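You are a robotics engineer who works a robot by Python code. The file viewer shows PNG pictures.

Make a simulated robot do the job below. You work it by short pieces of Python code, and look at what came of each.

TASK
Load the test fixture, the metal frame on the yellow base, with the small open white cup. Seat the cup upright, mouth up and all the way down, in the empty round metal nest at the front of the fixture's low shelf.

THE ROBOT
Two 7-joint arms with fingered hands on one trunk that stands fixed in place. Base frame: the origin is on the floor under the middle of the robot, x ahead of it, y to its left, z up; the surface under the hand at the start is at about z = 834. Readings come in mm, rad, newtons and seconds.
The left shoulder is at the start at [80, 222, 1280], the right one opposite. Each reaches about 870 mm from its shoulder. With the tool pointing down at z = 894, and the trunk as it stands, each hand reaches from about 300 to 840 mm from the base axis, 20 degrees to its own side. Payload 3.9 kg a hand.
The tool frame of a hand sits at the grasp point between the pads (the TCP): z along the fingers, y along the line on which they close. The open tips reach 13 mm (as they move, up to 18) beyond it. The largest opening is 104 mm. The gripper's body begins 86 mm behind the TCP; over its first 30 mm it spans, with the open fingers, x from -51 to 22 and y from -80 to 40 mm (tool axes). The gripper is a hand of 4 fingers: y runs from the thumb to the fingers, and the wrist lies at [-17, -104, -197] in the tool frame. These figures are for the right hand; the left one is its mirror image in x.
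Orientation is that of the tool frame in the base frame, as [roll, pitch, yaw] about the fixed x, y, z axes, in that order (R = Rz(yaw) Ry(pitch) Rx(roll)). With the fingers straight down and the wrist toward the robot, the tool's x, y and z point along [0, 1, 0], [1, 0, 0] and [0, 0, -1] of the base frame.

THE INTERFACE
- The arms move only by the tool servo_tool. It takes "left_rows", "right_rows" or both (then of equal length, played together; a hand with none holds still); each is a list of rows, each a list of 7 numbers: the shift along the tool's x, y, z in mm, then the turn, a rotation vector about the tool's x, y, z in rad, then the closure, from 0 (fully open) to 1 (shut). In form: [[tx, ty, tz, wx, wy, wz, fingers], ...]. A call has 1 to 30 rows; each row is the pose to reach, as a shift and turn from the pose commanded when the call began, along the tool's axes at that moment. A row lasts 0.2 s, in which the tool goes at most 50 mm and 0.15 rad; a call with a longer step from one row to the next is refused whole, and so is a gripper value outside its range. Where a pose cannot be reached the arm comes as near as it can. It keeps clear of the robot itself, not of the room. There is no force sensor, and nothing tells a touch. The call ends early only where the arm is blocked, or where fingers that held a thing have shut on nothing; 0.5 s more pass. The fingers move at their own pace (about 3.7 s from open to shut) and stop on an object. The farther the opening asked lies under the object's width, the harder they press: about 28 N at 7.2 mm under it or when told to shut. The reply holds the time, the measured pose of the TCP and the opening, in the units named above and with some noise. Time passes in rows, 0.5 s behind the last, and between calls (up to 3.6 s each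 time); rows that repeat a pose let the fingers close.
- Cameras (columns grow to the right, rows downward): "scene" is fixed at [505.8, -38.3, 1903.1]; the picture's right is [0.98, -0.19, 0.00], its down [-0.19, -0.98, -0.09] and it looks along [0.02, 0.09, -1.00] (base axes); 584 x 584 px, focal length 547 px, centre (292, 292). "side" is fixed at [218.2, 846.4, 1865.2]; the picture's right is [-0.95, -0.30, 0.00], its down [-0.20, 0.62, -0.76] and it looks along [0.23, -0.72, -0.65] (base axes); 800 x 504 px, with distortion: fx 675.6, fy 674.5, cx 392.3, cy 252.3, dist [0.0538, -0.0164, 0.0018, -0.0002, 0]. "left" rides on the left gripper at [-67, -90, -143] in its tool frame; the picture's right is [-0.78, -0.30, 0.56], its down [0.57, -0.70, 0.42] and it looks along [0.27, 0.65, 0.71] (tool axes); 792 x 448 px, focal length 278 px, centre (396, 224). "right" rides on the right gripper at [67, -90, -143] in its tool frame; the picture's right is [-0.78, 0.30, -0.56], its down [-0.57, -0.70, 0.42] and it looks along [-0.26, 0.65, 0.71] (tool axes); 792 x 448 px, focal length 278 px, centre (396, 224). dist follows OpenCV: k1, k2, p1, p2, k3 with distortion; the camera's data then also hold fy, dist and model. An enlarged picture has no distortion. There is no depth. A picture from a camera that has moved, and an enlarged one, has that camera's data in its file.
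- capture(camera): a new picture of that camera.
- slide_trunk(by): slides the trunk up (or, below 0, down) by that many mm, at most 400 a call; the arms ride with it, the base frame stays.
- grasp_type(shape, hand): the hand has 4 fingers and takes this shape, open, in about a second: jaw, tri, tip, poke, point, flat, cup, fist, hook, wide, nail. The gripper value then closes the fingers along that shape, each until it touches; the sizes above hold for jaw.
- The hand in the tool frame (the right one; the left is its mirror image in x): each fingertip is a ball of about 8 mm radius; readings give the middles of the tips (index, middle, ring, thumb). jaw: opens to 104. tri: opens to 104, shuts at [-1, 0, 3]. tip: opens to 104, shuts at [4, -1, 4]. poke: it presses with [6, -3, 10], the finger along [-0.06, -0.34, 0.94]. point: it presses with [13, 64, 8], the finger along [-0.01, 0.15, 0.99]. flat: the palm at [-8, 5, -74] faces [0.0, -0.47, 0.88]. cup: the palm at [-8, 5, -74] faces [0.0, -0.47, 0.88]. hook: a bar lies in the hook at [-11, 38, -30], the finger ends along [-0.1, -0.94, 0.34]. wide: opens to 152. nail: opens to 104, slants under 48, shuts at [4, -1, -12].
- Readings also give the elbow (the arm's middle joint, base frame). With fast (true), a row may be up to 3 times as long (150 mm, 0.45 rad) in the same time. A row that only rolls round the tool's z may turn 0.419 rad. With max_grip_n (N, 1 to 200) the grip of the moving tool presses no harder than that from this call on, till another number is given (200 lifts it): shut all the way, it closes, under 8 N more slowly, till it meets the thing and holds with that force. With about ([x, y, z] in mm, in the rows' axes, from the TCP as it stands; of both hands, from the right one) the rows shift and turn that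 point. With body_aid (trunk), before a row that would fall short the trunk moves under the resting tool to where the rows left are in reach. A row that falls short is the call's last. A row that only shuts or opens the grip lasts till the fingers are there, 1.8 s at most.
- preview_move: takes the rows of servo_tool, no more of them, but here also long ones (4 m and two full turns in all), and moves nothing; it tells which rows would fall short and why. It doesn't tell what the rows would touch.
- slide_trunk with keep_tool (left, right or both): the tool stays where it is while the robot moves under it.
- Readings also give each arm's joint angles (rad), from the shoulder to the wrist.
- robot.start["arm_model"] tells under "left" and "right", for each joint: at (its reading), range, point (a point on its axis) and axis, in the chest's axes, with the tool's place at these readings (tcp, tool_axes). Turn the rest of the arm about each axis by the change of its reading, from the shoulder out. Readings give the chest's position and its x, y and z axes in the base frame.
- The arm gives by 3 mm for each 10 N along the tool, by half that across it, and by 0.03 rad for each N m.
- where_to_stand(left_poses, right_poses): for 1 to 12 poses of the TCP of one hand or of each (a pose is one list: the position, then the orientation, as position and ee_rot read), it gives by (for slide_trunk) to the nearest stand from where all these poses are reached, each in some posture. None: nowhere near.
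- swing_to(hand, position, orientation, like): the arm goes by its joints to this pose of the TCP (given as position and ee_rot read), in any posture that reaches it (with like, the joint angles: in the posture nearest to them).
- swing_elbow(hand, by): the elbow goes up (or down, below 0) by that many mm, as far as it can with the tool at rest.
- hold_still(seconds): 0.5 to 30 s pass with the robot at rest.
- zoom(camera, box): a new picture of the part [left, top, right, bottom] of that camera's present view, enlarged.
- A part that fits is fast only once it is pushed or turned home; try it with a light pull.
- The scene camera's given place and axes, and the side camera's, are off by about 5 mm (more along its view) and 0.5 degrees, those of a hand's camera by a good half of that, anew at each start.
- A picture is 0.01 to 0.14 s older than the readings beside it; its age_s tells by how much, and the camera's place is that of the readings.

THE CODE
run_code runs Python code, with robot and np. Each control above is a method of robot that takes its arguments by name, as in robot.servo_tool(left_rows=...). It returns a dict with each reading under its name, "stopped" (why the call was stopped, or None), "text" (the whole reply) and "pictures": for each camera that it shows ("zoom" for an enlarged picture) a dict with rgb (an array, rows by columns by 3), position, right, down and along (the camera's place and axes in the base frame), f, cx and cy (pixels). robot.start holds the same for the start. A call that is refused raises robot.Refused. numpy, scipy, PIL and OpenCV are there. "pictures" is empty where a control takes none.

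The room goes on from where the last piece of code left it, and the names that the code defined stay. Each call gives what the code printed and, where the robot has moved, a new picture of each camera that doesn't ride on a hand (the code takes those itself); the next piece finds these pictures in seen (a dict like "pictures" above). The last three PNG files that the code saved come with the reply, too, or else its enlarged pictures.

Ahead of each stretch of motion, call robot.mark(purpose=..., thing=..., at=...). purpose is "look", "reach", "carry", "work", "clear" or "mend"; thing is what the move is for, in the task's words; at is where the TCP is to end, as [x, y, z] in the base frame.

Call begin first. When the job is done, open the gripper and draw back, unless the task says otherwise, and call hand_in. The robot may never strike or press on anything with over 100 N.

Request:
begin()

```text
The code runs in /workdir/runs/start0.
time: 0.0
left_position: [511.2, 264.1, 1196.1]
left_ee_rot: [-3.14, -0.001, 1.569]
left_finger_gap: 103.5
left_shape: jaw
left_fingertips: [[-11.5, 59.4, 2.8], [11.7, 59.5, 3.9], [35.2, 60.3, 0.3], [-0.5, -59.7, 0.9]]
left_joint angles: [0.496, 0.824, -0.005, 2.323, 0.82, -1.943, 0.679]
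left_elbow: [223.9, 420.5, 1127.9]
right_position: [592.4, -192.9, 1248.4]
right_ee_rot: [3.141, 0.0, 1.571]
right_finger_gap: 103.7
right_shape: jaw
right_fingertips: [[11.4, 59.4, 2.4], [-11.5, 60.1, 3.6], [-35.2, 59.0, -0.2], [0.1, -59.5, 1.5]]
right_joint angles: [1.031, 1.098, -0.525, 2.037, 1.084, -1.682, 0.937]
right_elbow: [282.2, -434.8, 1257.6]
trunk travel left (down, up): [-731.0, 209.0]
chest position: [-0.0, -1.0, 1277.5]
chest axes: [[1.0, 0.0, -0.0002], [0.0, 1.0, 0.0], [0.0002, 0.0, 1.0]]
at 0 s; pictures: scene, side
```

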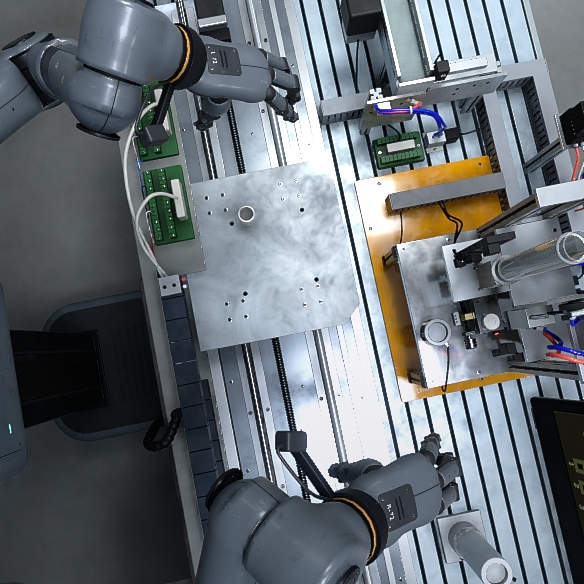

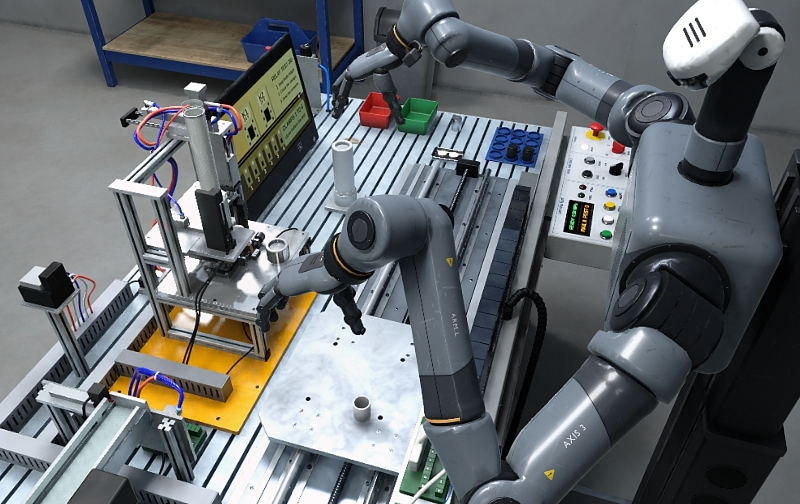

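```python
from PIL import Image
import json
print(robot.start.keys())
print(json.dumps(robot.start['arm_model'],default=lambda o:np.asarray(o).tolist()))
def save(p,name):
    Image.fromarray(np.asarray(p['rgb']).astype(np.uint8)).save(name)
def info(p): return {k:(np.round(v,4).tolist() if k!='rgb' and not isinstance(v,str) else (v.shape if k=='rgb' else v)) for k,v in p.items()}
for k,p in robot.start['pictures'].items(): print(k,info(p))
Z={}
def zoom(cam,box,name):
    r=robot.zoom(camera=cam,box=box); p=r['pictures']['zoom']; Z[name]=p; save(p,name+'.png'); print(name,info(p)); return p
zoom('scene',[222,190,272,240],'sc_cup')
zoom('side',[337,385,387,435],'si_cup')
zoom('scene',[380,230,584,410],'sc_fix')
```

```text
dict_keys(['stopped', 'text', 'time', 'left_position', 'left_ee_rot', 'left_finger_gap', 'left_shape', 'left_fingertips', 'left_joint angles', 'left_elbow', 'right_position', 'right_ee_rot', 'right_finger_gap', 'right_shape', 'right_fingertips', 'right_joint angles', 'right_elbow', 'trunk travel left (down, up)', 'chest position', 'chest axes', 'pictures', 'arm_model'])
{"left": {"at": [0.49637, 0.8231, -0.00471, 2.32251, 0.82118, -1.94203, 0.67876], "range": [[-1.15192, 2.96706], [-0.40143, 2.56563], [-2.56563, 2.56563], [0.03491, 2.51327], [-2.86234, 2.86234], [-2.00713, 2.00713], [-3.00197, 3.00197]], "point": [[69.8, 153.5, 0.1], [79.5, 222.3, 2.5], [115.3, 283.2, -47.9], [225.1, 421.1, -151.8], [291.4, 369.7, -76.0], [406.0, 282.0, 115.5], [439.1, 282.0, 71.6]], "axis": [[0.0001, -0.9553, -0.2955], [0.8792, -0.1407, 0.4551], [-0.4126, -0.7024, 0.58], [0.2338, -0.6971, -0.6778], [-0.3613, 0.5849, -0.7262], [-0.5013, -0.7785, -0.3776], [-0.6016, 0.0, 0.7988]], "slides": [false, false, false, false, false, false, false], "tcp": [510.4, 265.2, -81.1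], "tool_axes": [[-0.0002, 1.0, -0.0001], [1.0, 0.0002, -0.0003], [-0.0003, -0.0001, -1.0]]}, "right": {"at": [1.03149, 1.09694, -0.52517, 2.03628, 1.0835, -1.6825, 0.93707], "range": [[-1.15192, 2.96706], [-0.40143, 2.56563], [-2.56563, 2.56563], [0.03491, 2.51327], [-2.86234, 2.86234], [-2.00713, 2.00713], [-3.00197, 3.00197]], "point": [[69.8, -153.6, 0.1], [87.4, -220.1, 9.6], [139.4, -288.6, -1.8], [283.2, -433.5, -15.6], [353.1, -360.5, 35.0], [486.1, -211.3, 167.6], [519.2, -211.3, 123.7]], "axis": [[-0.0001, -0.9553, 0.2955], [-0.5133, -0.2536, -0.8199], [0.5997, -0.7893, -0.1314], [-0.2738, -0.3567, 0.8932], [0.4027, 0.8009, 0.4433], [0.6436, -0.5921, 0.485], [0.6019, 0.0001, -0.7986]], "slides": [false, false, false, false, false, false, false], "tcp": [590.6, -194.5, -28.9], "tool_axes": [[-0.0001, 1.0, 0.0001], [1.0, 0.0001, 0.0001], [0.0001, 0.0001, -1.0]]}}
scene {'position': [505.8, -38.3, 1903.1], 'right': [0.9819, -0.1895, 0.0], 'down': [-0.1887, -0.9776, -0.0932], 'along': [0.0177, 0.0915, -0.9956], 'f': 547.3, 'cx': 292.0, 'cy': 292.0, 'age_s': 0.015, 'rgb': (584, 584, 3)}
right {'position': [500.2, -128.8, 1392.2], 'right': [0.2954, -0.7767, 0.5562], 'down': [-0.7007, -0.5719, -0.4264], 'along': [0.6494, -0.2638, -0.7133], 'f': 277.6, 'cx': 396.0, 'cy': 224.0, 'age_s': 0.027, 'rgb': (448, 792, 3)}
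left {'position': [419.8, 200.2, 1340.3], 'right': [-0.2964, -0.7768, -0.5556], 'down': [-0.7032, 0.5712, -0.4234], 'along': [0.6463, 0.2652, -0.7156], 'f': 277.6, 'cx': 396.0, 'cy': 224.0, 'age_s': 0.045, 'rgb': (448, 792, 3)}
side {'position': [218.2, 846.4, 1865.2], 'right': [-0.9544, -0.2985, 0.0], 'down': [-0.1951, 0.6238, -0.7568], 'along': [0.2259, -0.7223, -0.6536], 'f': 675.6, 'cx': 392.3, 'cy': 252.3, 'fy': 674.5, 'dist': [0.0538, -0.0164, 0.0018, -0.0002, 0.0], 'model': 'radial', 'age_s': 0.04, 'rgb': (504, 800, 3)}
sc_cup {'position': [505.8, -38.3, 1903.1], 'right': [0.9819, -0.1895, 0.0], 'down': [-0.1887, -0.9776, -0.0932], 'along': [0.0177, 0.0915, -0.9956], 'f': 6392.2, 'cx': 817.6, 'cy': 1191.4, 'age_s': 0.015, 'rgb': (584, 584, 3)}
si_cup {'position': [218.2, 846.4, 1865.2], 'right': [-0.9544, -0.2985, 0.0], 'down': [-0.1951, 0.6238, -0.7568], 'along': [0.2259, -0.7223, -0.6536], 'f': 6896.7, 'cx': 708.1, 'cy': -1352.5, 'age_s': 0.04, 'rgb': (506, 800, 3)}
sc_fix {'position': [505.8, -38.3, 1903.1], 'right': [0.9819, -0.1895, 0.0], 'down': [-0.1887, -0.9776, -0.0932], 'along': [0.0177, 0.0915, -0.9956], 'f': 1566.7, 'cx': -251.9, 'cy': 211.8, 'age_s': 0.015, 'rgb': (584, 584, 3)}
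at 0 s; pictures: sc_cup.png, si_cup.png, sc_fix.png
```

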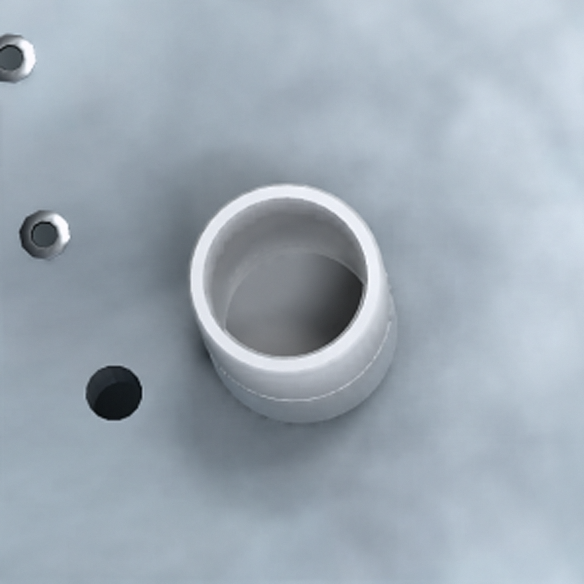

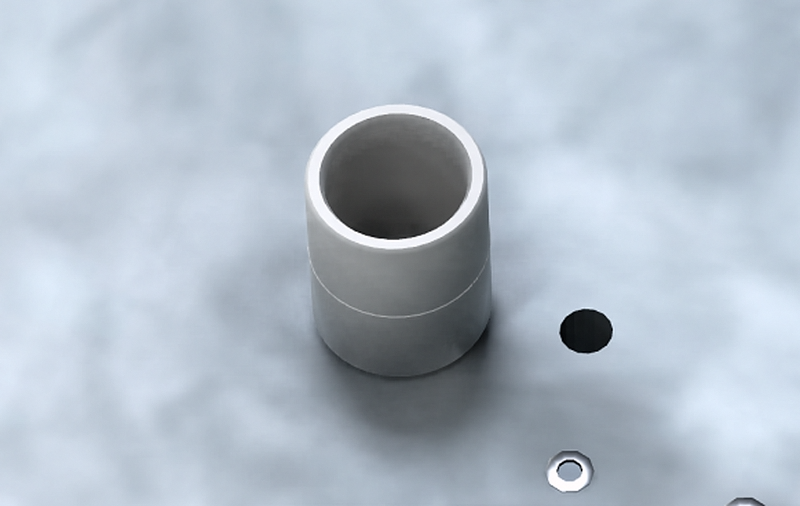

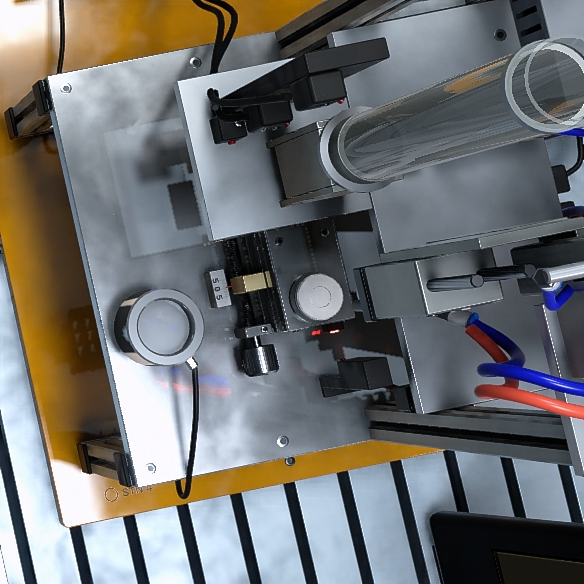

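```python
zoom('scene',[410,307,460,357],'sc_nest')
zoom('side',[253,226,303,276],'si_nest')
zoom('side',[100,80,400,380],'si_fix')
```

```text
sc_nest {'position': [505.8, -38.3, 1903.1], 'right': [0.9819, -0.1895, 0.0], 'down': [-0.1887, -0.9776, -0.0932], 'along': [0.0177, 0.0915, -0.9956], 'f': 6392.2, 'cx': -1378.2, 'cy': -175.2, 'age_s': 0.015, 'rgb': (584, 584, 3)}
si_nest {'position': [218.2, 846.4, 1865.2], 'right': [-0.9544, -0.2985, 0.0], 'down': [-0.1951, 0.6238, -0.7568], 'along': [0.2259, -0.7223, -0.6536], 'f': 6829.8, 'cx': 1553.0, 'cy': 265.8, 'age_s': 0.04, 'rgb': (506, 800, 3)}
si_fix {'position': [218.2, 846.4, 1865.2], 'right': [-0.9544, -0.2985, 0.0], 'down': [-0.1951, 0.6238, -0.7568], 'along': [0.2259, -0.7223, -0.6536], 'f': 1139.5, 'cx': 637.6, 'cy': 290.4, 'age_s': 0.04, 'rgb': (506, 800, 3)}
at 0 s; pictures: sc_nest.png, si_nest.png, si_fix.png
```

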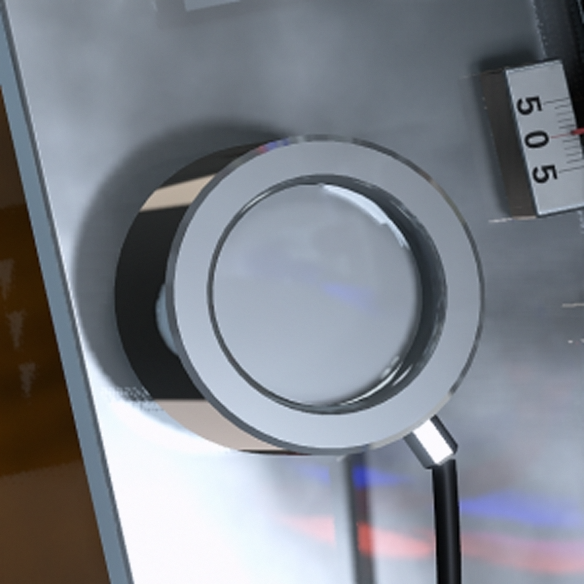

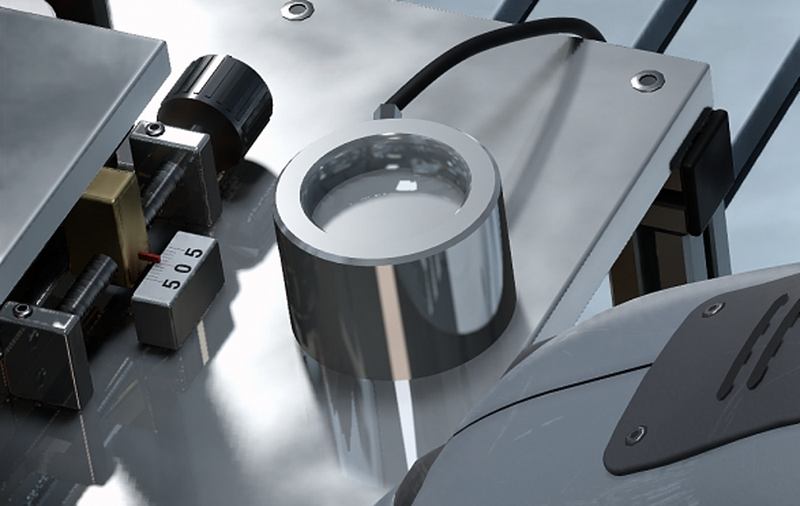

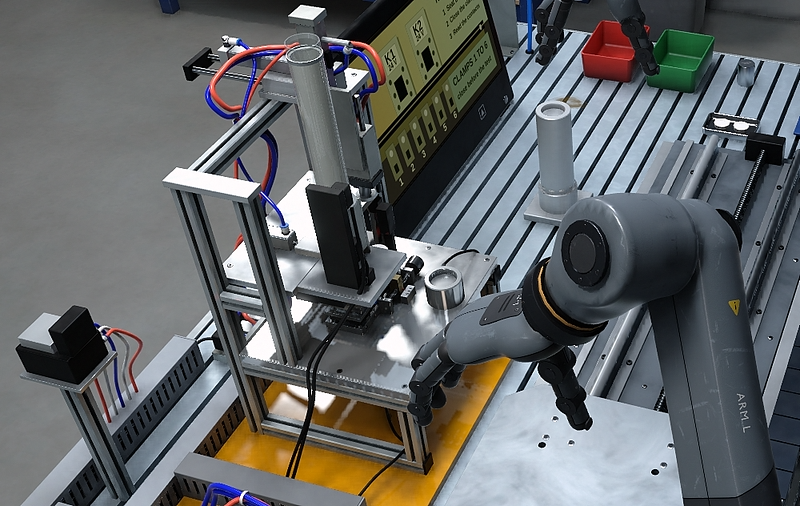

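```python
for k in ['left','right']:
    p=robot.capture(camera=k)['pictures'][k]; Z[k+'0']=p; save(p,k+'0.png'); print(info(p))
```

```text
{'position': [419.8, 200.2, 1340.3], 'right': [-0.2964, -0.7768, -0.5556], 'down': [-0.7032, 0.5712, -0.4234], 'along': [0.6463, 0.2652, -0.7156], 'f': 277.6, 'cx': 396.0, 'cy': 224.0, 'age_s': 0.045, 'rgb': (448, 792, 3)}
{'position': [500.2, -128.8, 1392.2], 'right': [0.2954, -0.7767, 0.5562], 'down': [-0.7007, -0.5719, -0.4264], 'along': [0.6494, -0.2638, -0.7133], 'f': 277.6, 'cx': 396.0, 'cy': 224.0, 'age_s': 0.027, 'rgb': (448, 792, 3)}
at 0 s; pictures: left0.png, right0.png
```

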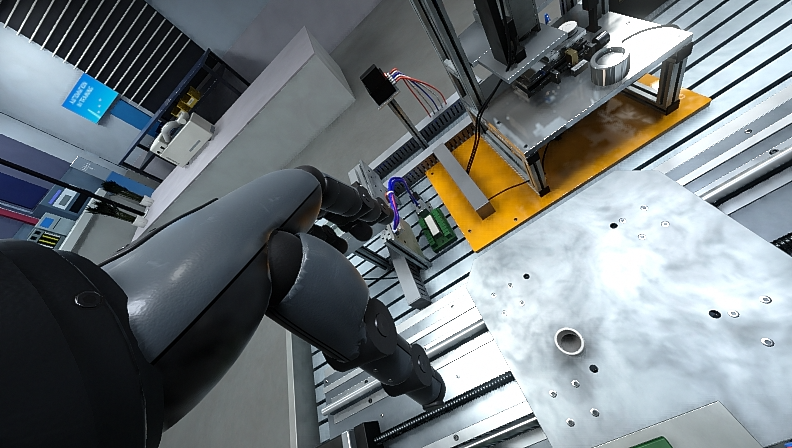

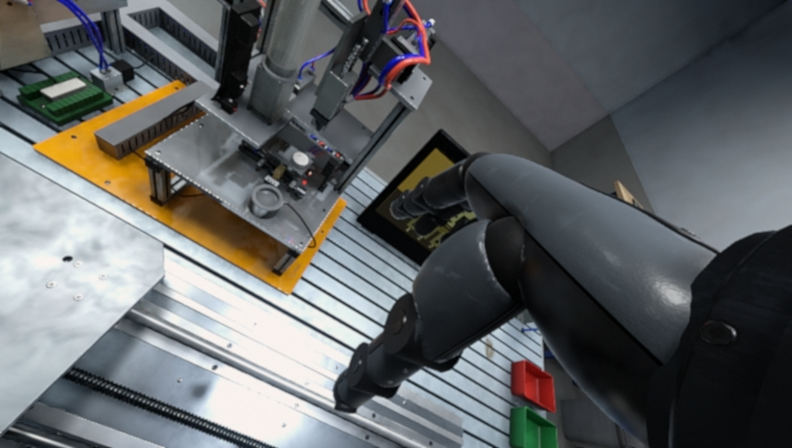

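```python
zoom('left',[539,312,599,372],'l_cup')
zoom('left',[580,36,640,96],'l_nest')
zoom('right',[236,170,296,230],'r_nest')
```

```text
l_cup {'position': [419.8, 200.2, 1340.3], 'right': [-0.2964, -0.7768, -0.5556], 'down': [-0.7032, 0.5712, -0.4234], 'along': [0.6463, 0.2652, -0.7156], 'f': 2072.6, 'cx': -895.7, 'cy': -657.1, 'age_s': 0.045, 'rgb': (448, 792, 3)}
l_nest {'position': [419.8, 200.2, 1340.3], 'right': [-0.2964, -0.7768, -0.5556], 'down': [-0.7032, 0.5712, -0.4234], 'along': [0.6463, 0.2652, -0.7156], 'f': 2072.6, 'cx': -1201.9, 'cy': 1403.7, 'age_s': 0.045, 'rgb': (448, 792, 3)}
r_nest {'position': [500.2, -128.8, 1392.2], 'right': [0.2954, -0.7767, 0.5562], 'down': [-0.7007, -0.5719, -0.4264], 'along': [0.6494, -0.2638, -0.7133], 'f': 2072.6, 'cx': 1366.7, 'cy': 403.2, 'age_s': 0.027, 'rgb': (448, 792, 3)}
at 0 s; pictures: l_cup.png, l_nest.png, r_nest.png
```

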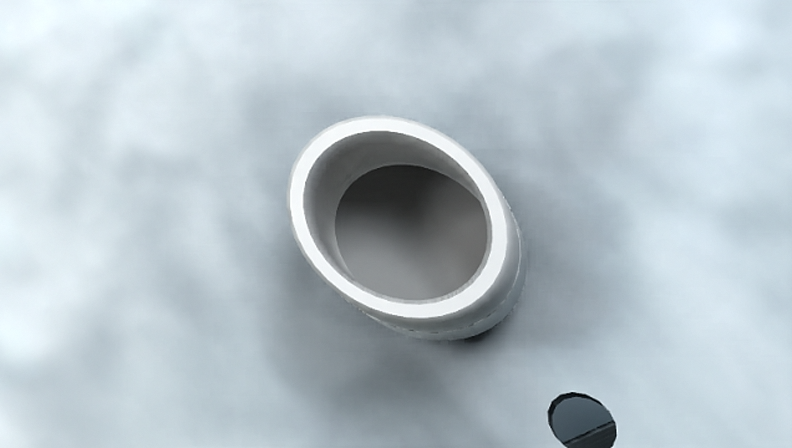

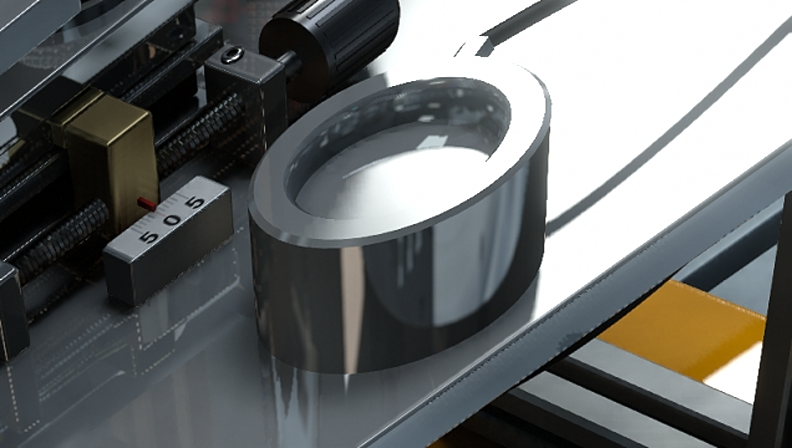

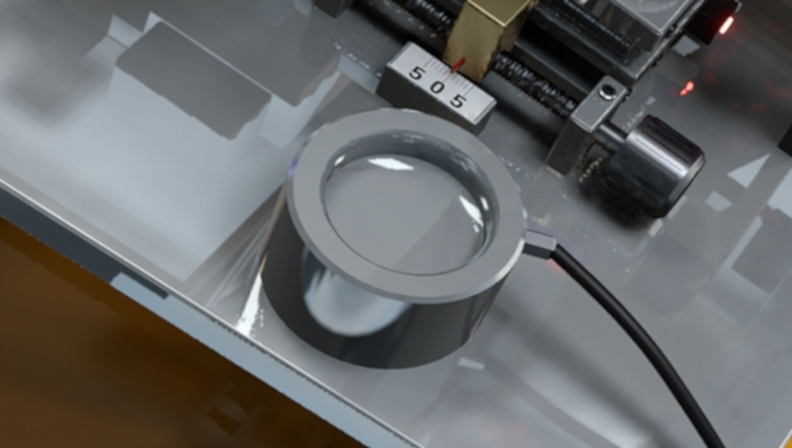

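```python
def ray(p,u,v):
    d=np.array(p['right'])*(u-p['cx'])/p['f']+np.array(p['down'])*(v-p['cy'])/p.get('fy',p['f'])+np.array(p['along'])
    return np.array(p['position'],float),d/np.linalg.norm(d)
def proj(p,X):
    X=np.atleast_2d(X)-np.array(p['position']); z=X@np.array(p['along'])
    x=X@np.array(p['right'])/z; y=X@np.array(p['down'])/z
    if 'dist' in p:
        k1,k2,p1,p2,k3=p['dist']; r2=x*x+y*y; s=1+k1*r2+k2*r2*r2+k3*r2**3
        x,y=x*s+2*p1*x*y+p2*(r2+2*x*x), y*s+p1*(r2+2*y*y)+2*p2*x*y
    return np.c_[p['cx']+p['f']*x,p['cy']+p.get('fy',p['f'])*y]
def tri(obs):
    A=np.zeros((3,3));b=np.zeros(3);rs=[]
    for n,u,v in obs:
        o,d=ray(Z[n],u,v);M=np.eye(3)-np.outer(d,d);A+=M;b+=M@o;rs.append((o,M))
    X=np.linalg.solve(A,b)
    return np.round(X,1),[np.round(M@(o-X),1).tolist() for o,M in rs]
def onz(p,u,v,z):
    o,d=ray(p,u,v); return o+d*(z-o[2])/d[2]
cupo=[('sc_cup',286,277),('si_cup',396,176),('l_cup',398,216)]
nesto=[('sc_nest',327,294),('si_nest',387,187),('l_nest',399,149),('r_nest',409,202)]
print(tri(cupo));print(tri(nesto))
print('hole',tri([('sc_cup',114,393),('si_cup',586,331),('l_cup',582,423)]))
X,_=tri(cupo)
for n,w in (('sc_cup',192),('si_cup',181)):
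    p=Z[n];print(n,w/p['f']*((X-p['position'])@np.array(p['along'])))
X,_=tri(nesto)
for n,w in (('sc_nest',318),('sc_nest',240),('sc_nest',232),('si_nest',234),('si_nest',172)):
    p=Z[n];print(n,w/p['f']*((X-p['position'])@np.array(p['along'])))
```

```text
(array([471.5, 205.2, 942. ]), [[-1.8, -1.7, -0.4], [0.5, -0.0, 0.2], [1.3, 1.7, 0.2]])
(array([745.8, -65.2, 997.4]), [[0.1, -1.0, 0.1], [-1.5, -1.2, 0.3], [0.4, 1.9, -1.0], [0.9, 0.3, 0.6]])
hole (array([440.5, 201.1, 907. ]), [[-2.3, -2.0, -0.3], [0.7, -0.1, 0.2], [1.6, 2.0, 0.1]])
sc_cup 29.392150683645692
si_cup 29.492519284585384
sc_nest 44.94751404211383
sc_nest 33.922652107255715
sc_nest 32.79189703701386
si_nest 46.07596977949574
si_nest 33.867806846466955
at 0 s; pictures: none, as the robot has not moved
```

```python
import cv2
from scipy.optimize import least_squares
from scipy.spatial.transform import Rotation as Rot
from scipy.ndimage import map_coordinates,gaussian_filter
def circ(c,r,ang,ax=(0,0,1)):
    ax=np.array(ax,float);ax/=np.linalg.norm(ax);e1=np.cross([0,1,0],ax);e1/=np.linalg.norm(e1);e2=np.cross(ax,e1)
    return np.array(c)+r*(np.outer(np.cos(ang),e1)+np.outer(np.sin(ang),e2))
def fitc(p,pts,z):
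    P=np.array([onz(p,u,v,z)[:2] for u,v in pts])
    s=least_squares(lambda q:np.linalg.norm(P-q[:2],axis=1)-q[2],[*P.mean(0),15],loss='soft_l1',f_scale=0.1)
    return s.x,np.median(abs(s.fun))
def edges(p,c,r,w=1.0,sign=0,ang=None,ax=(0,0,1),thr=2):
    g=gaussian_filter(np.asarray(p['rgb']).astype(float).mean(2),1.0)
    if ang is None: ang=np.linspace(0,2*np.pi,90,endpoint=False)
    rr=np.linspace(r-w,r+w,41);U=np.array([proj(p,circ(c,x,ang,ax)) for x in rr])
    V=map_coordinates(g,[U[...,1]-.5,U[...,0]-.5],order=1);D=np.gradient(V,axis=0)
    D=abs(D) if sign==0 else D*sign
    i=D[1:-1].argmax(0)+1
    return np.array([U[i[k],k] for k in range(len(ang)) if D[i[k],k]*20/w>thr])
def draw(p,circles,name=None):
    im=np.ascontiguousarray(np.asarray(p['rgb']).astype(np.uint8)).copy()
    for cc in circles:
        c,r=cc[:2]; ax=cc[2] if len(cc)>2 else (0,0,1)
        for u,v in proj(p,circ(c,r,np.linspace(0,2*np.pi,72,endpoint=False),ax)): cv2.circle(im,(int(u),int(v)),1,(255,0,0),-1)
    if name: Image.fromarray(im).save(name)
    return im
def tile(ims,name,cols=2):
    h=max(i.shape[0] for i in ims);w=max(i.shape[1] for i in ims);rows=(len(ims)+cols-1)//cols
    o=np.zeros((h*rows,w*cols,3),np.uint8)
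    for k,i in enumerate(ims): o[k//cols*h:k//cols*h+i.shape[0],k%cols*w:k%cols*w+i.shape[1]]=i
    Image.fromarray(o).save(name)
ims=[]
for n,u,v in cupo:
    p=Z[n];c=onz(p,u,v,942)
    for it in range(2):
        q,e=fitc(p,edges(p,c,12.3,1.0,1),942);c=np.r_[q[:2],942]
    print(n,q.round(2),e)
    ims.append(draw(p,[(c,q[2]),(c-[0,0,35],15),(c-[0,0,17.5],15)]))
tile(ims,'a.png')
ims=[]
for n,u,v in nesto:
    p=Z[n];c=onz(p,u,v,997.4)
    for it in range(2):
        q,e=fitc(p,edges(p,c,17,0.8,1),997.4);c=np.r_[q[:2],997.4]
    print(n,q.round(2),e)
    ims.append(draw(p,[(c,q[2]),(c-[0,0,12],16),(c-[0,0,30],22.7)]))
tile(ims,'b.png')
```

```text
sc_cup [469.45 203.45  12.5 ] 0.08168170891321758
si_cup [472.11 205.1   12.46] 0.03230673380009641
l_cup [472.92 207.22  12.46] 0.023750801048299408
sc_nest [745.93 -66.21  16.96] 0.023117636158691113
si_nest [744.64 -66.4   16.79] 0.061416490619210506
l_nest [746.02 -62.31  16.81] 0.04506083486364787
r_nest [747.4  -65.23  17.14] 0.10128777853012672
at 0 s; pictures: a.png, b.png
```

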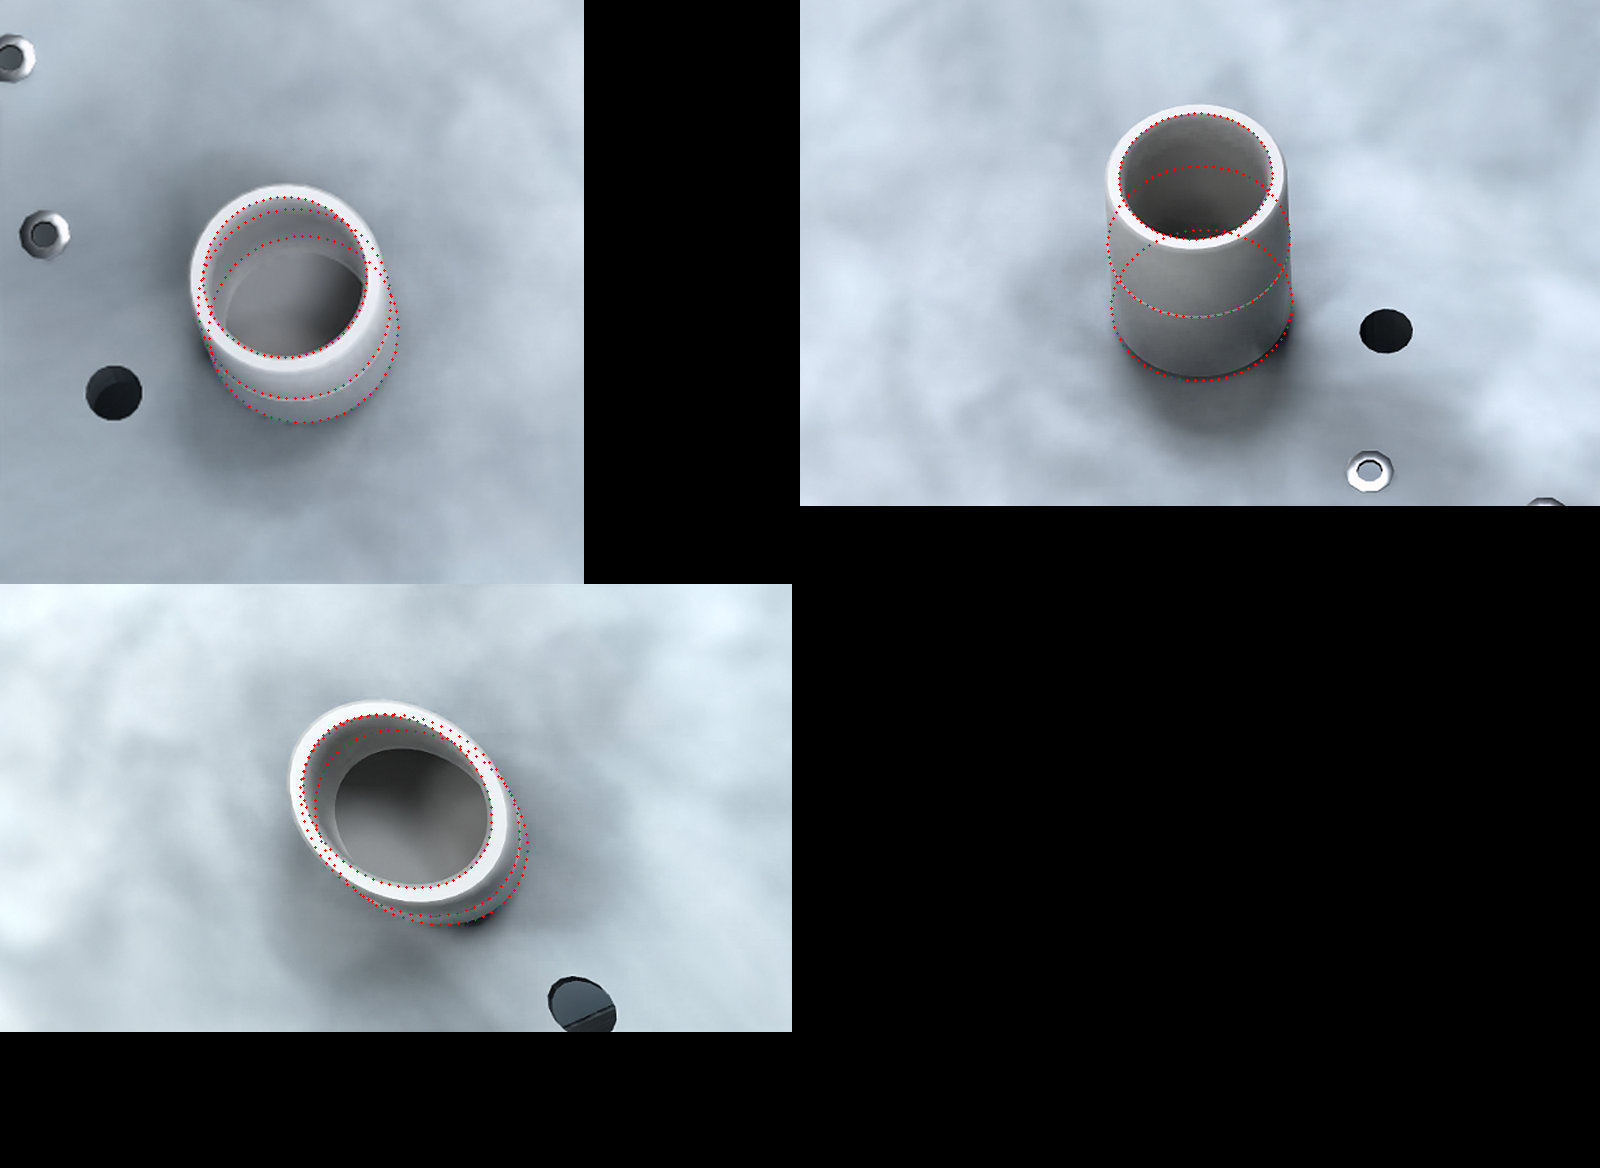

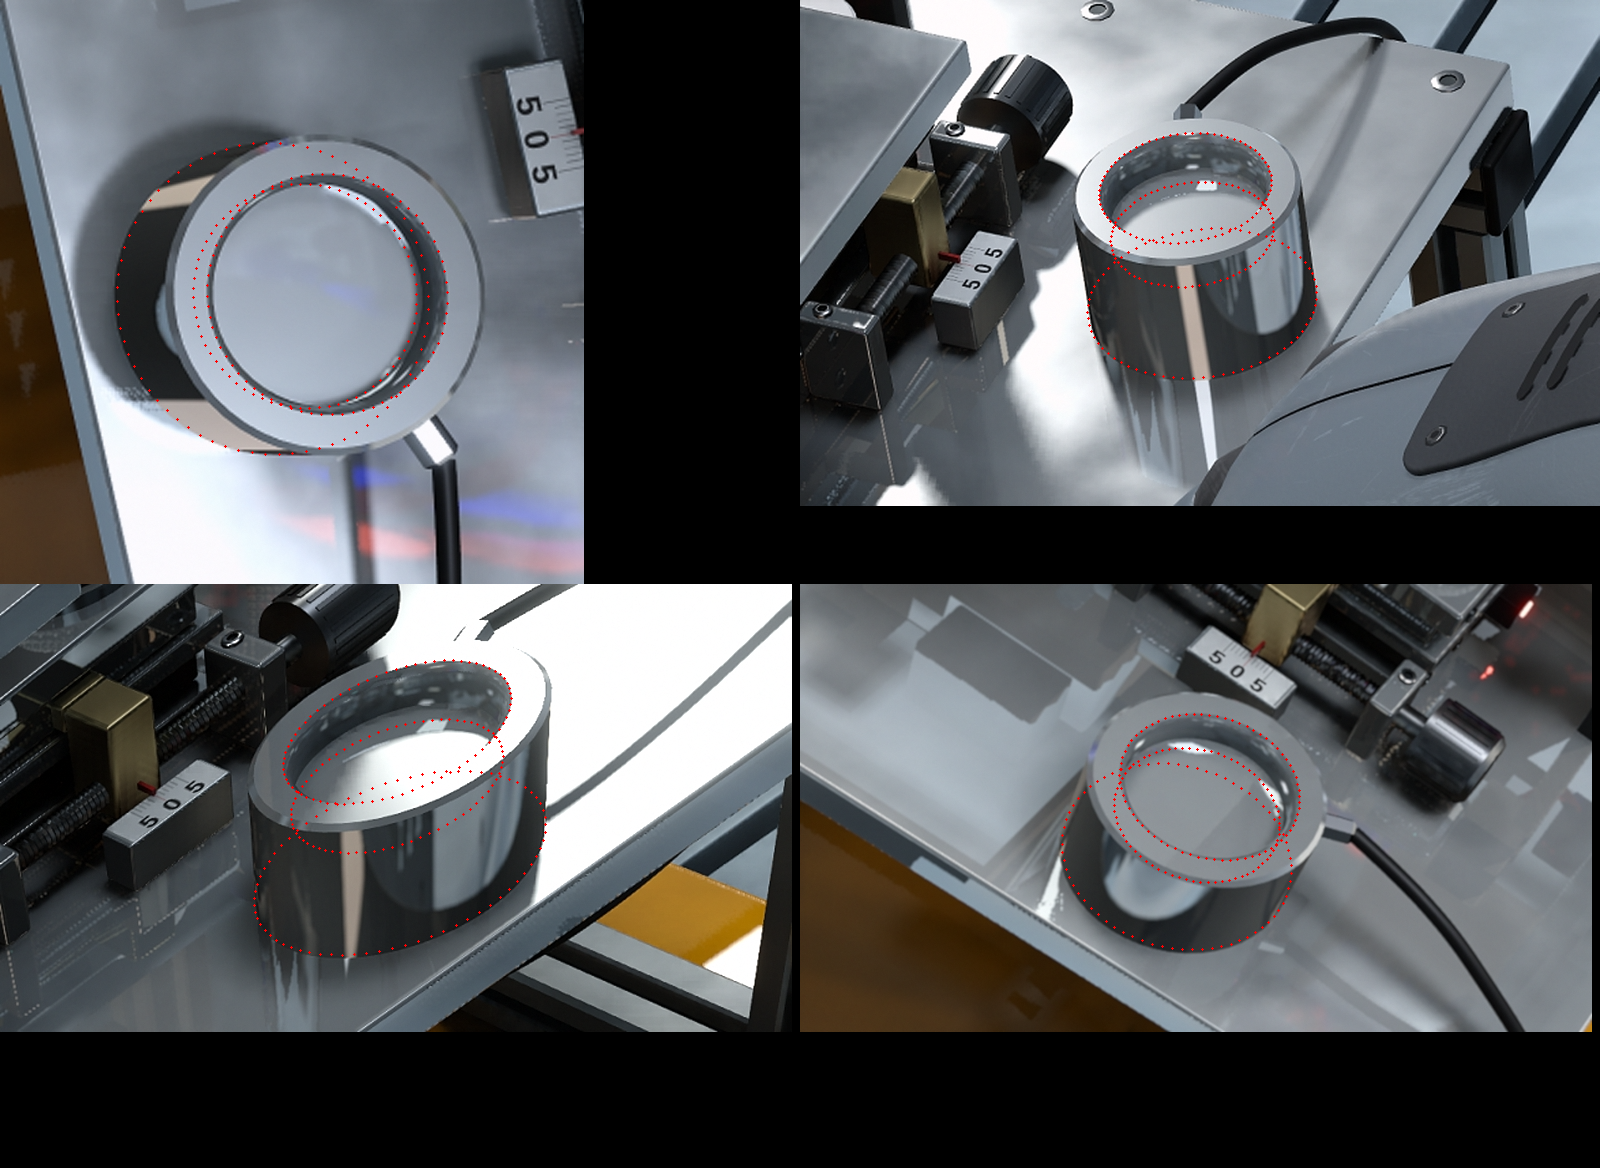

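```python
zoom('right',[140,0,440,240],'r_fix')
zoom('left',[460,0,700,140],'l_fix')
zoom('side',[170,90,310,290],'si_fix2')
```

```text
r_fix {'position': [500.2, -128.8, 1392.2], 'right': [0.2954, -0.7767, 0.5562], 'down': [-0.7007, -0.5719, -0.4264], 'along': [0.6494, -0.2638, -0.7133], 'f': 518.2, 'cx': 593.9, 'cy': 418.1, 'age_s': 0.027, 'rgb': (448, 792, 3)}
l_fix {'position': [419.8, 200.2, 1340.3], 'right': [-0.2964, -0.7768, -0.5556], 'down': [-0.7032, 0.5712, -0.4234], 'along': [0.6463, 0.2652, -0.7156], 'f': 888.3, 'cx': -192.8, 'cy': 716.8, 'age_s': 0.045, 'rgb': (448, 792, 3)}
si_fix2 {'position': [218.2, 846.4, 1865.2], 'right': [-0.9544, -0.2985, 0.0], 'down': [-0.1951, 0.6238, -0.7568], 'along': [0.2259, -0.7223, -0.6536], 'f': 1708.8, 'cx': 783.2, 'cy': 410.1, 'age_s': 0.04, 'rgb': (506, 800, 3)}
at 0 s; pictures: r_fix.png, l_fix.png, si_fix2.png
```

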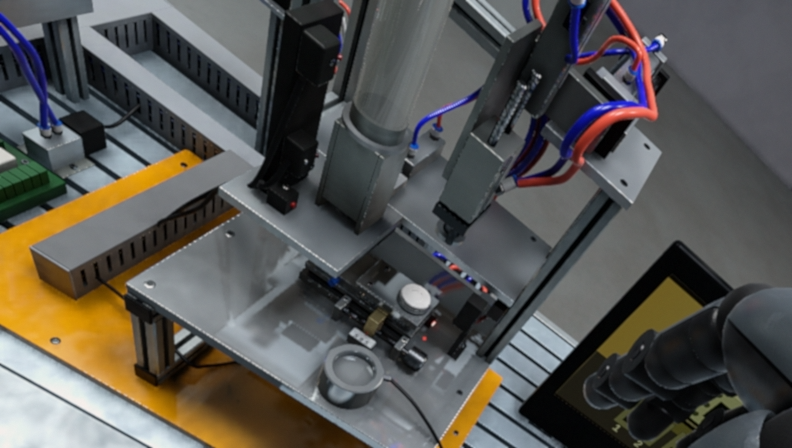

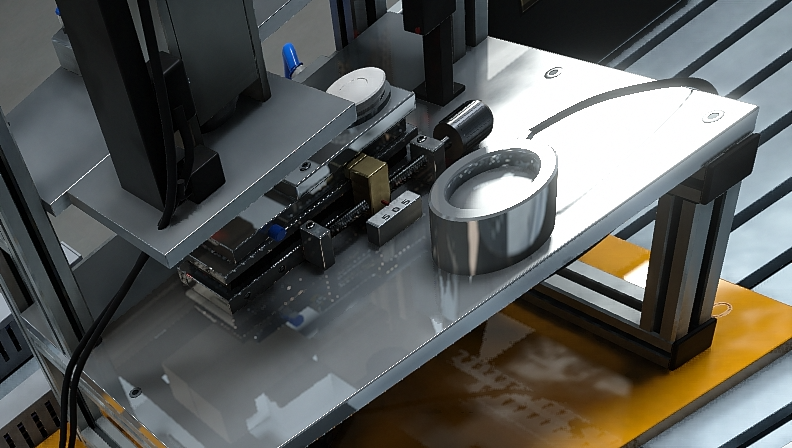

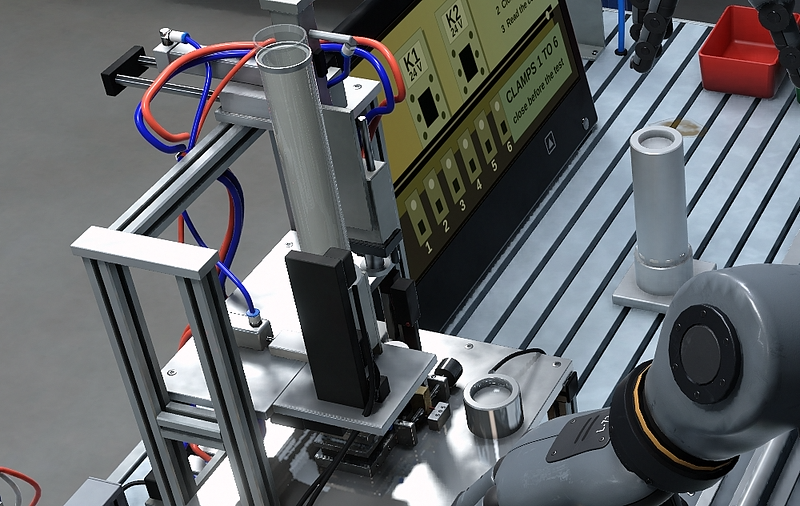

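```python
print('plate corner R',tri([('sc_fix',211,240),('r_fix',339,272),('l_fix',355,103),('si_fix2',436,354)]))
print('plate corner L',tri([('sc_fix',177,82),('r_fix',220,187),('l_fix',166,256),('si_fix2',383,428)]))
print('brass',tri([('sc_fix',255,282),('r_fix',379,315),('l_fix',369,164)]))
print('white cap',tri([('sc_fix',320,297),('r_fix',415,296),('l_fix',357,84)]))
print('press front-left low',tri([('sc_fix',367,268),('r_fix',440,200)]))
print('press front-left top',tri([('sc_fix',416,260),('r_fix',472,134)]))
print('press front-right top',tri([('sc_fix',426,316),('r_fix',503,160)]))
print('tube top',tri([('sc_fix',556,84),('si_fix2',284,55)]))
print('tube block front-right top',tri([('sc_fix',333,197),('r_fix',378,152)]))
print('shelf screw',tri([('sc_fix',151,468),('si_nest',647,80),('l_fix',712,117)]))
def Rof(e): return Rot.from_euler('xyz',e).as_matrix()
R0=np.array([[0,1,0],[1,0,0],[0,0,-1.]]).T
def Ryaw(deg): return Rot.from_euler('z',deg,degrees=True).as_matrix()@R0
def rows_from(P0,Rc,poses):
    return [[*(Rc.T@(np.array(P)-P0)).tolist(),*Rot.from_matrix(Rc.T@R).as_rotvec().tolist(),float(g)] for P,R,g in poses]
P0=np.array(robot.start['left_position']);Rc=Rof(robot.start['left_ee_rot'])
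for yaw in (0,-20,-35):
    r=robot.preview_move(left_rows=rows_from(P0,Rc,[([472,206,1000],Ryaw(0),.4),([472,206,936],Ryaw(0),.4),([472,206,1030],Ryaw(0),.4),([746,-65,1050],Ryaw(yaw),.4),([746,-65,1016],Ryaw(yaw),.4)]))
    print(yaw,r['text'])
```

```text
plate corner R (array([ 763.2,  -22.6, 1063.6]), [[-1.1, -0.6, -0.3], [1.9, -0.7, 1.3], [0.7, 2.2, -0.8], [-1.6, -0.8, -0.1]])
plate corner L (array([ 762. ,   65.5, 1064.8]), [[0.2, -1.4, -0.1], [2.0, 0.1, 1.7], [0.0, 2.3, -1.1], [-2.2, -1.0, -0.5]])
brass (array([803.9, -49.8, 997. ]), [[-1.6, -0.8, -0.5], [1.8, -0.1, 1.4], [-0.1, 0.9, -0.8]])
white cap (array([ 829.7,  -64.8, 1018.6]), [[-0.5, -0.8, -0.1], [0.6, 0.4, 0.6], [-0.2, 0.3, -0.5]])
press front-left low (array([ 811.5,  -52.9, 1138. ]), [[-0.2, 0.5, -0.1], [0.2, -0.5, 0.1]])
press front-left top (array([ 811.5,  -52.9, 1194.8]), [[-0.3, 0.8, -0.1], [0.3, -0.8, 0.1]])
press front-right top (array([ 808.9,  -77.5, 1197. ]), [[-0.0, 0.0, -0.0], [0.0, -0.0, 0.0]])
tube top (array([ 821.5,    4.3, 1319.4]), [[2.3, 0.8, 1.3], [-2.3, -0.8, -1.3]])
tube block front-right top (array([ 796.3,  -13.4, 1151. ]), [[1.2, -2.2, 0.4], [-1.2, 2.2, -0.4]])
shelf screw (array([ 727.8, -146.2,  965.2]), [[0.0, -0.7, 0.1], [-1.3, -1.4, 0.8], [1.3, 2.1, -0.9]])
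0 every row is in reach
left fingertips at the last pose, as now bent (base frame): [[805.0, -76.0, 1014.0], [806.0, -53.0, 1013.0], [806.0, -29.0, 1017.0], [686.0, -64.0, 1016.0]]
-20 every row is in reach
left fingertips at the last pose, as now bent (base frame): [[798.0, -95.0, 1014.0], [806.0, -74.0, 1013.0], [815.0, -51.0, 1017.0], [690.0, -43.0, 1016.0]]
-35 every row is in reach
left fingertips at the last pose, as now bent (base frame): [[788.0, -107.0, 1014.0], [802.0, -89.0, 1013.0], [816.0, -69.0, 1017.0], [697.0, -29.0, 1016.0]]
at 0 s; pictures: scene, side
```

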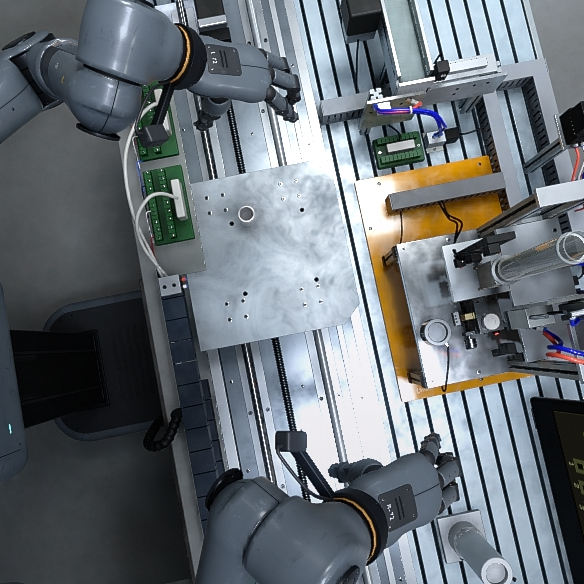

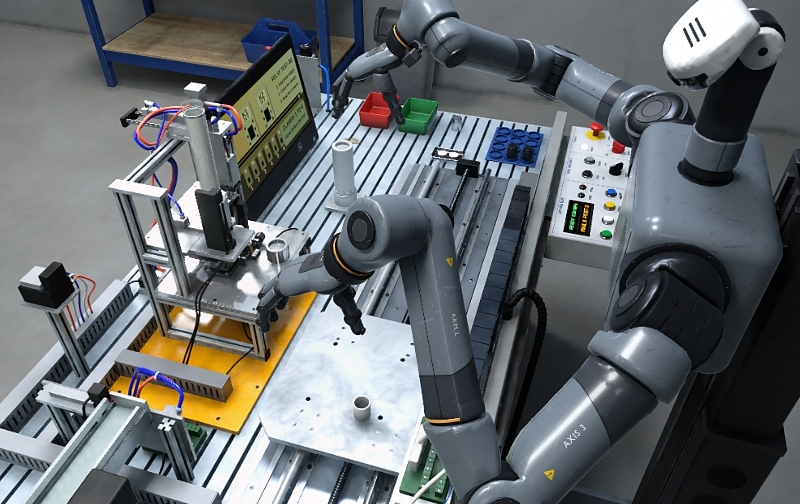

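```python
from scipy.spatial.transform import Slerp
S={'P':np.array(robot.start['left_position'],float),'R':Ryaw(0),'g':0.0}
def ease(n):
    t=np.arange(1,n+1)/n; return t*t*(3-2*t)
def line(P,R,g,n,gfast=False):
    sl=Slerp([0,1],Rot.from_matrix([S['R'],R]))
    return [(S['P']+(np.array(P)-S['P'])*s,sl(min(s,1)).as_matrix(),g if gfast else S['g']+(g-S['g'])*(k+1)/n) for k,s in enumerate(ease(n))]
LOG=[]
def play(poses,**kw):
    r=robot.servo_tool(left_rows=rows_from(S['P'],S['R'],poses),**kw)
    S['P'],S['R'],S['g']=np.array(poses[-1][0],float),poses[-1][1],poses[-1][2]
    LOG.append(r); print('cmd',S['P'].round(1),'stopped',r['stopped']); print('\n'.join(l for l in r['text'].split('\n') if not l.startswith('right')))
    return r
RG=Ryaw(-30)
pre=np.array([470.5,205.0,975])
poses=line(pre,RG,0.48,10)
print(robot.preview_move(left_rows=rows_from(S['P'],S['R'],poses))['text'])
robot.mark(purpose='reach',thing='small open white cup',at=[470.5,205.0,936])
r=play(poses)
def zat(cam,X,half,name):
    p=robot.capture(camera=cam)['pictures'][cam]; Z[name+'_full']=p
    u,v=proj(p,X)[0]; H,W=p['rgb'].shape[:2]
    u=int(round(min(max(u,half),W-half)));v=int(round(min(max(v,half),H-half)))
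    r=robot.zoom(camera=cam,box=[u-half,v-half,u+half,v+half]); Z[name]=r['pictures']['zoom']; return Z[name]
p=zat('left',[472,206,930],60,'l_cup1'); save(Z['l_cup1_full'],'a.png'); save(p,'b.png'); print(info(p))
```

```text
every row is in reach
left fingertips at the last pose, as now bent (base frame): [[515.0, 166.0, 973.0], [527.0, 186.0, 972.0], [539.0, 206.0, 976.0], [418.0, 236.0, 975.0]]
cmd [470.5 205.  975. ] stopped None
time: 2.5
left_position: [469.1, 206.0, 975.8]
left_ee_rot: [3.139, 0.004, 1.045]
left_finger_gap: 54.9
left_shape: jaw
left_fingertips: [[-9.2, 35.4, 3.7], [11.6, 35.0, 3.4], [33.5, 35.1, 0.8], [0.1, -36.1, 2.9]]
left_joint angles: [-0.035, 0.833, -0.264, 2.349, 0.707, -1.253, 0.211]
left_elbow: [85.4, 427.5, 1077.2]
left joints allow a turn about the tool's z of: [3.665, -1.396]
trunk travel left (down, up): [-731.0, 209.0]
chest position: [-0.0, -0.9, 1277.7]
chest axes: [[1.0, 0.0, -0.0001], [0.0, 1.0, -0.0001], [0.0001, 0.0001, 1.0]]
{'position': [358.1, 194.6, 1118.2], 'right': [-0.6444, -0.5254, -0.5556], 'down': [-0.3205, 0.8452, -0.4276], 'along': [0.6943, -0.0974, -0.7131], 'f': 1036.3, 'cx': 272.8, 'cy': -37.3, 'age_s': 0.033, 'rgb': (448, 792, 3)}
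at 2 s; pictures: scene, side, a.png, b.png
```

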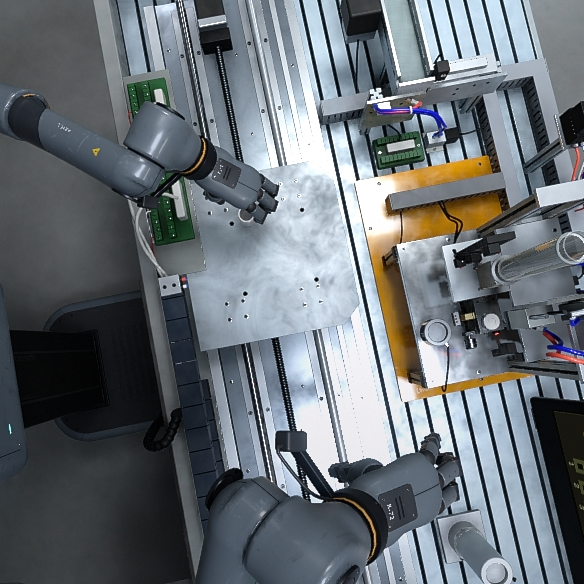

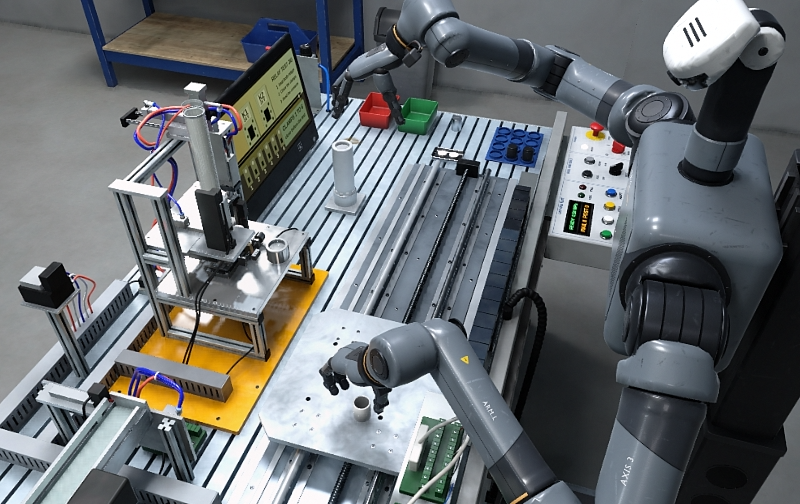

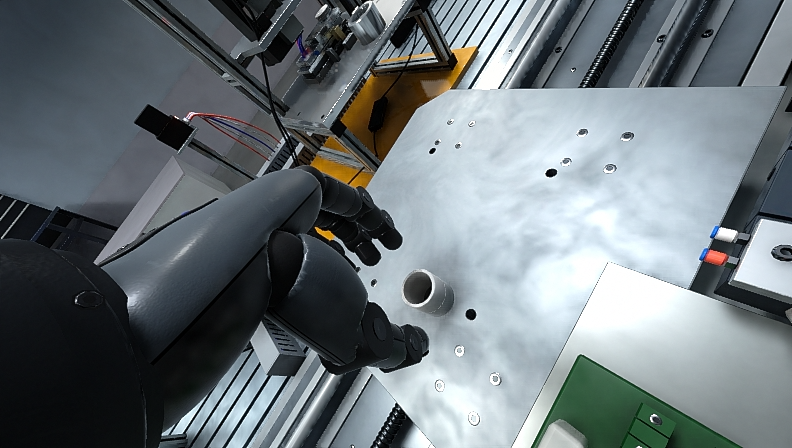

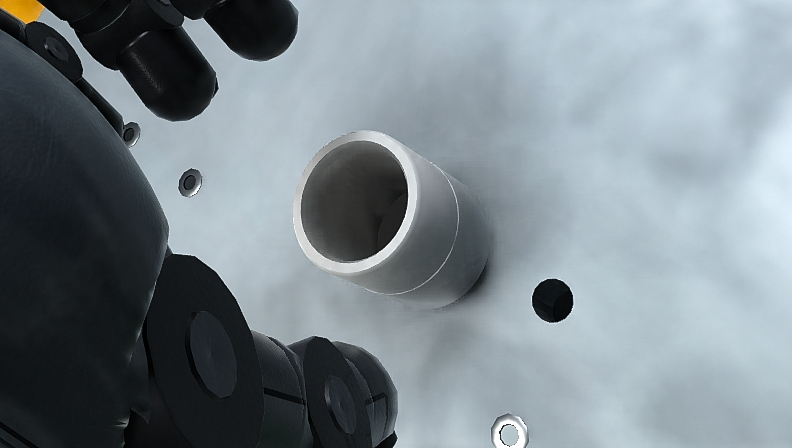

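```python
p=Z['l_cup1']
for z in (940,942,944):
    c=onz(p,354,201,z)
    for it in range(2):
        q,e=fitc(p,edges(p,c,12.5,1.0,1),z);c=np.r_[q[:2],z]
    print(z,q.round(2),e)
u,v=proj(p,c)[0]
print(tri(cupo+[('l_cup1',u,v)]), tri([cupo[2],('l_cup1',u,v)]))
print('hole',tri([('sc_cup',114,393),('si_cup',586,331),('l_cup',582,423),('l_cup1',552.5,300.5)]))
a=zat('scene',[470,205,1020],55,'sc_hand'); b=zat('side',[470,205,1000],50,'si_hand')
r=LOG[-1];P=np.array(r['left_position']);R=Rof(r['left_ee_rot'])
tips=[P+R@np.array(t) for t in r['left_fingertips']]
tile([draw(x,[(t,1) for t in tips]) for x in (a,b,p)],'a.png')
```

```text
940 [477.26 206.24  12.42] 0.032847902553661434
942 [475.92 206.11  12.28] 0.0335943681985551
944 [474.58 205.98  12.14] 0.03804444109549632
(array([471.8, 205.5, 944.6]), [[-2.1, -2.6, -0.6], [-0.2, 0.9, -0.7], [0.7, 1.3, 0.1], [1.7, 0.3, 1.1]]) (array([472.1, 206.3, 947.7]), [[-0.0, 0.5, 0.0], [0.0, -0.5, -0.0]])
hole (array([441.3, 201.5, 909.9]), [[-2.9, -3.0, -0.5], [-0.5, 0.9, -0.7], [0.7, 1.6, 0.0], [2.8, 0.6, 1.2]])
at 2 s; pictures: a.png
```

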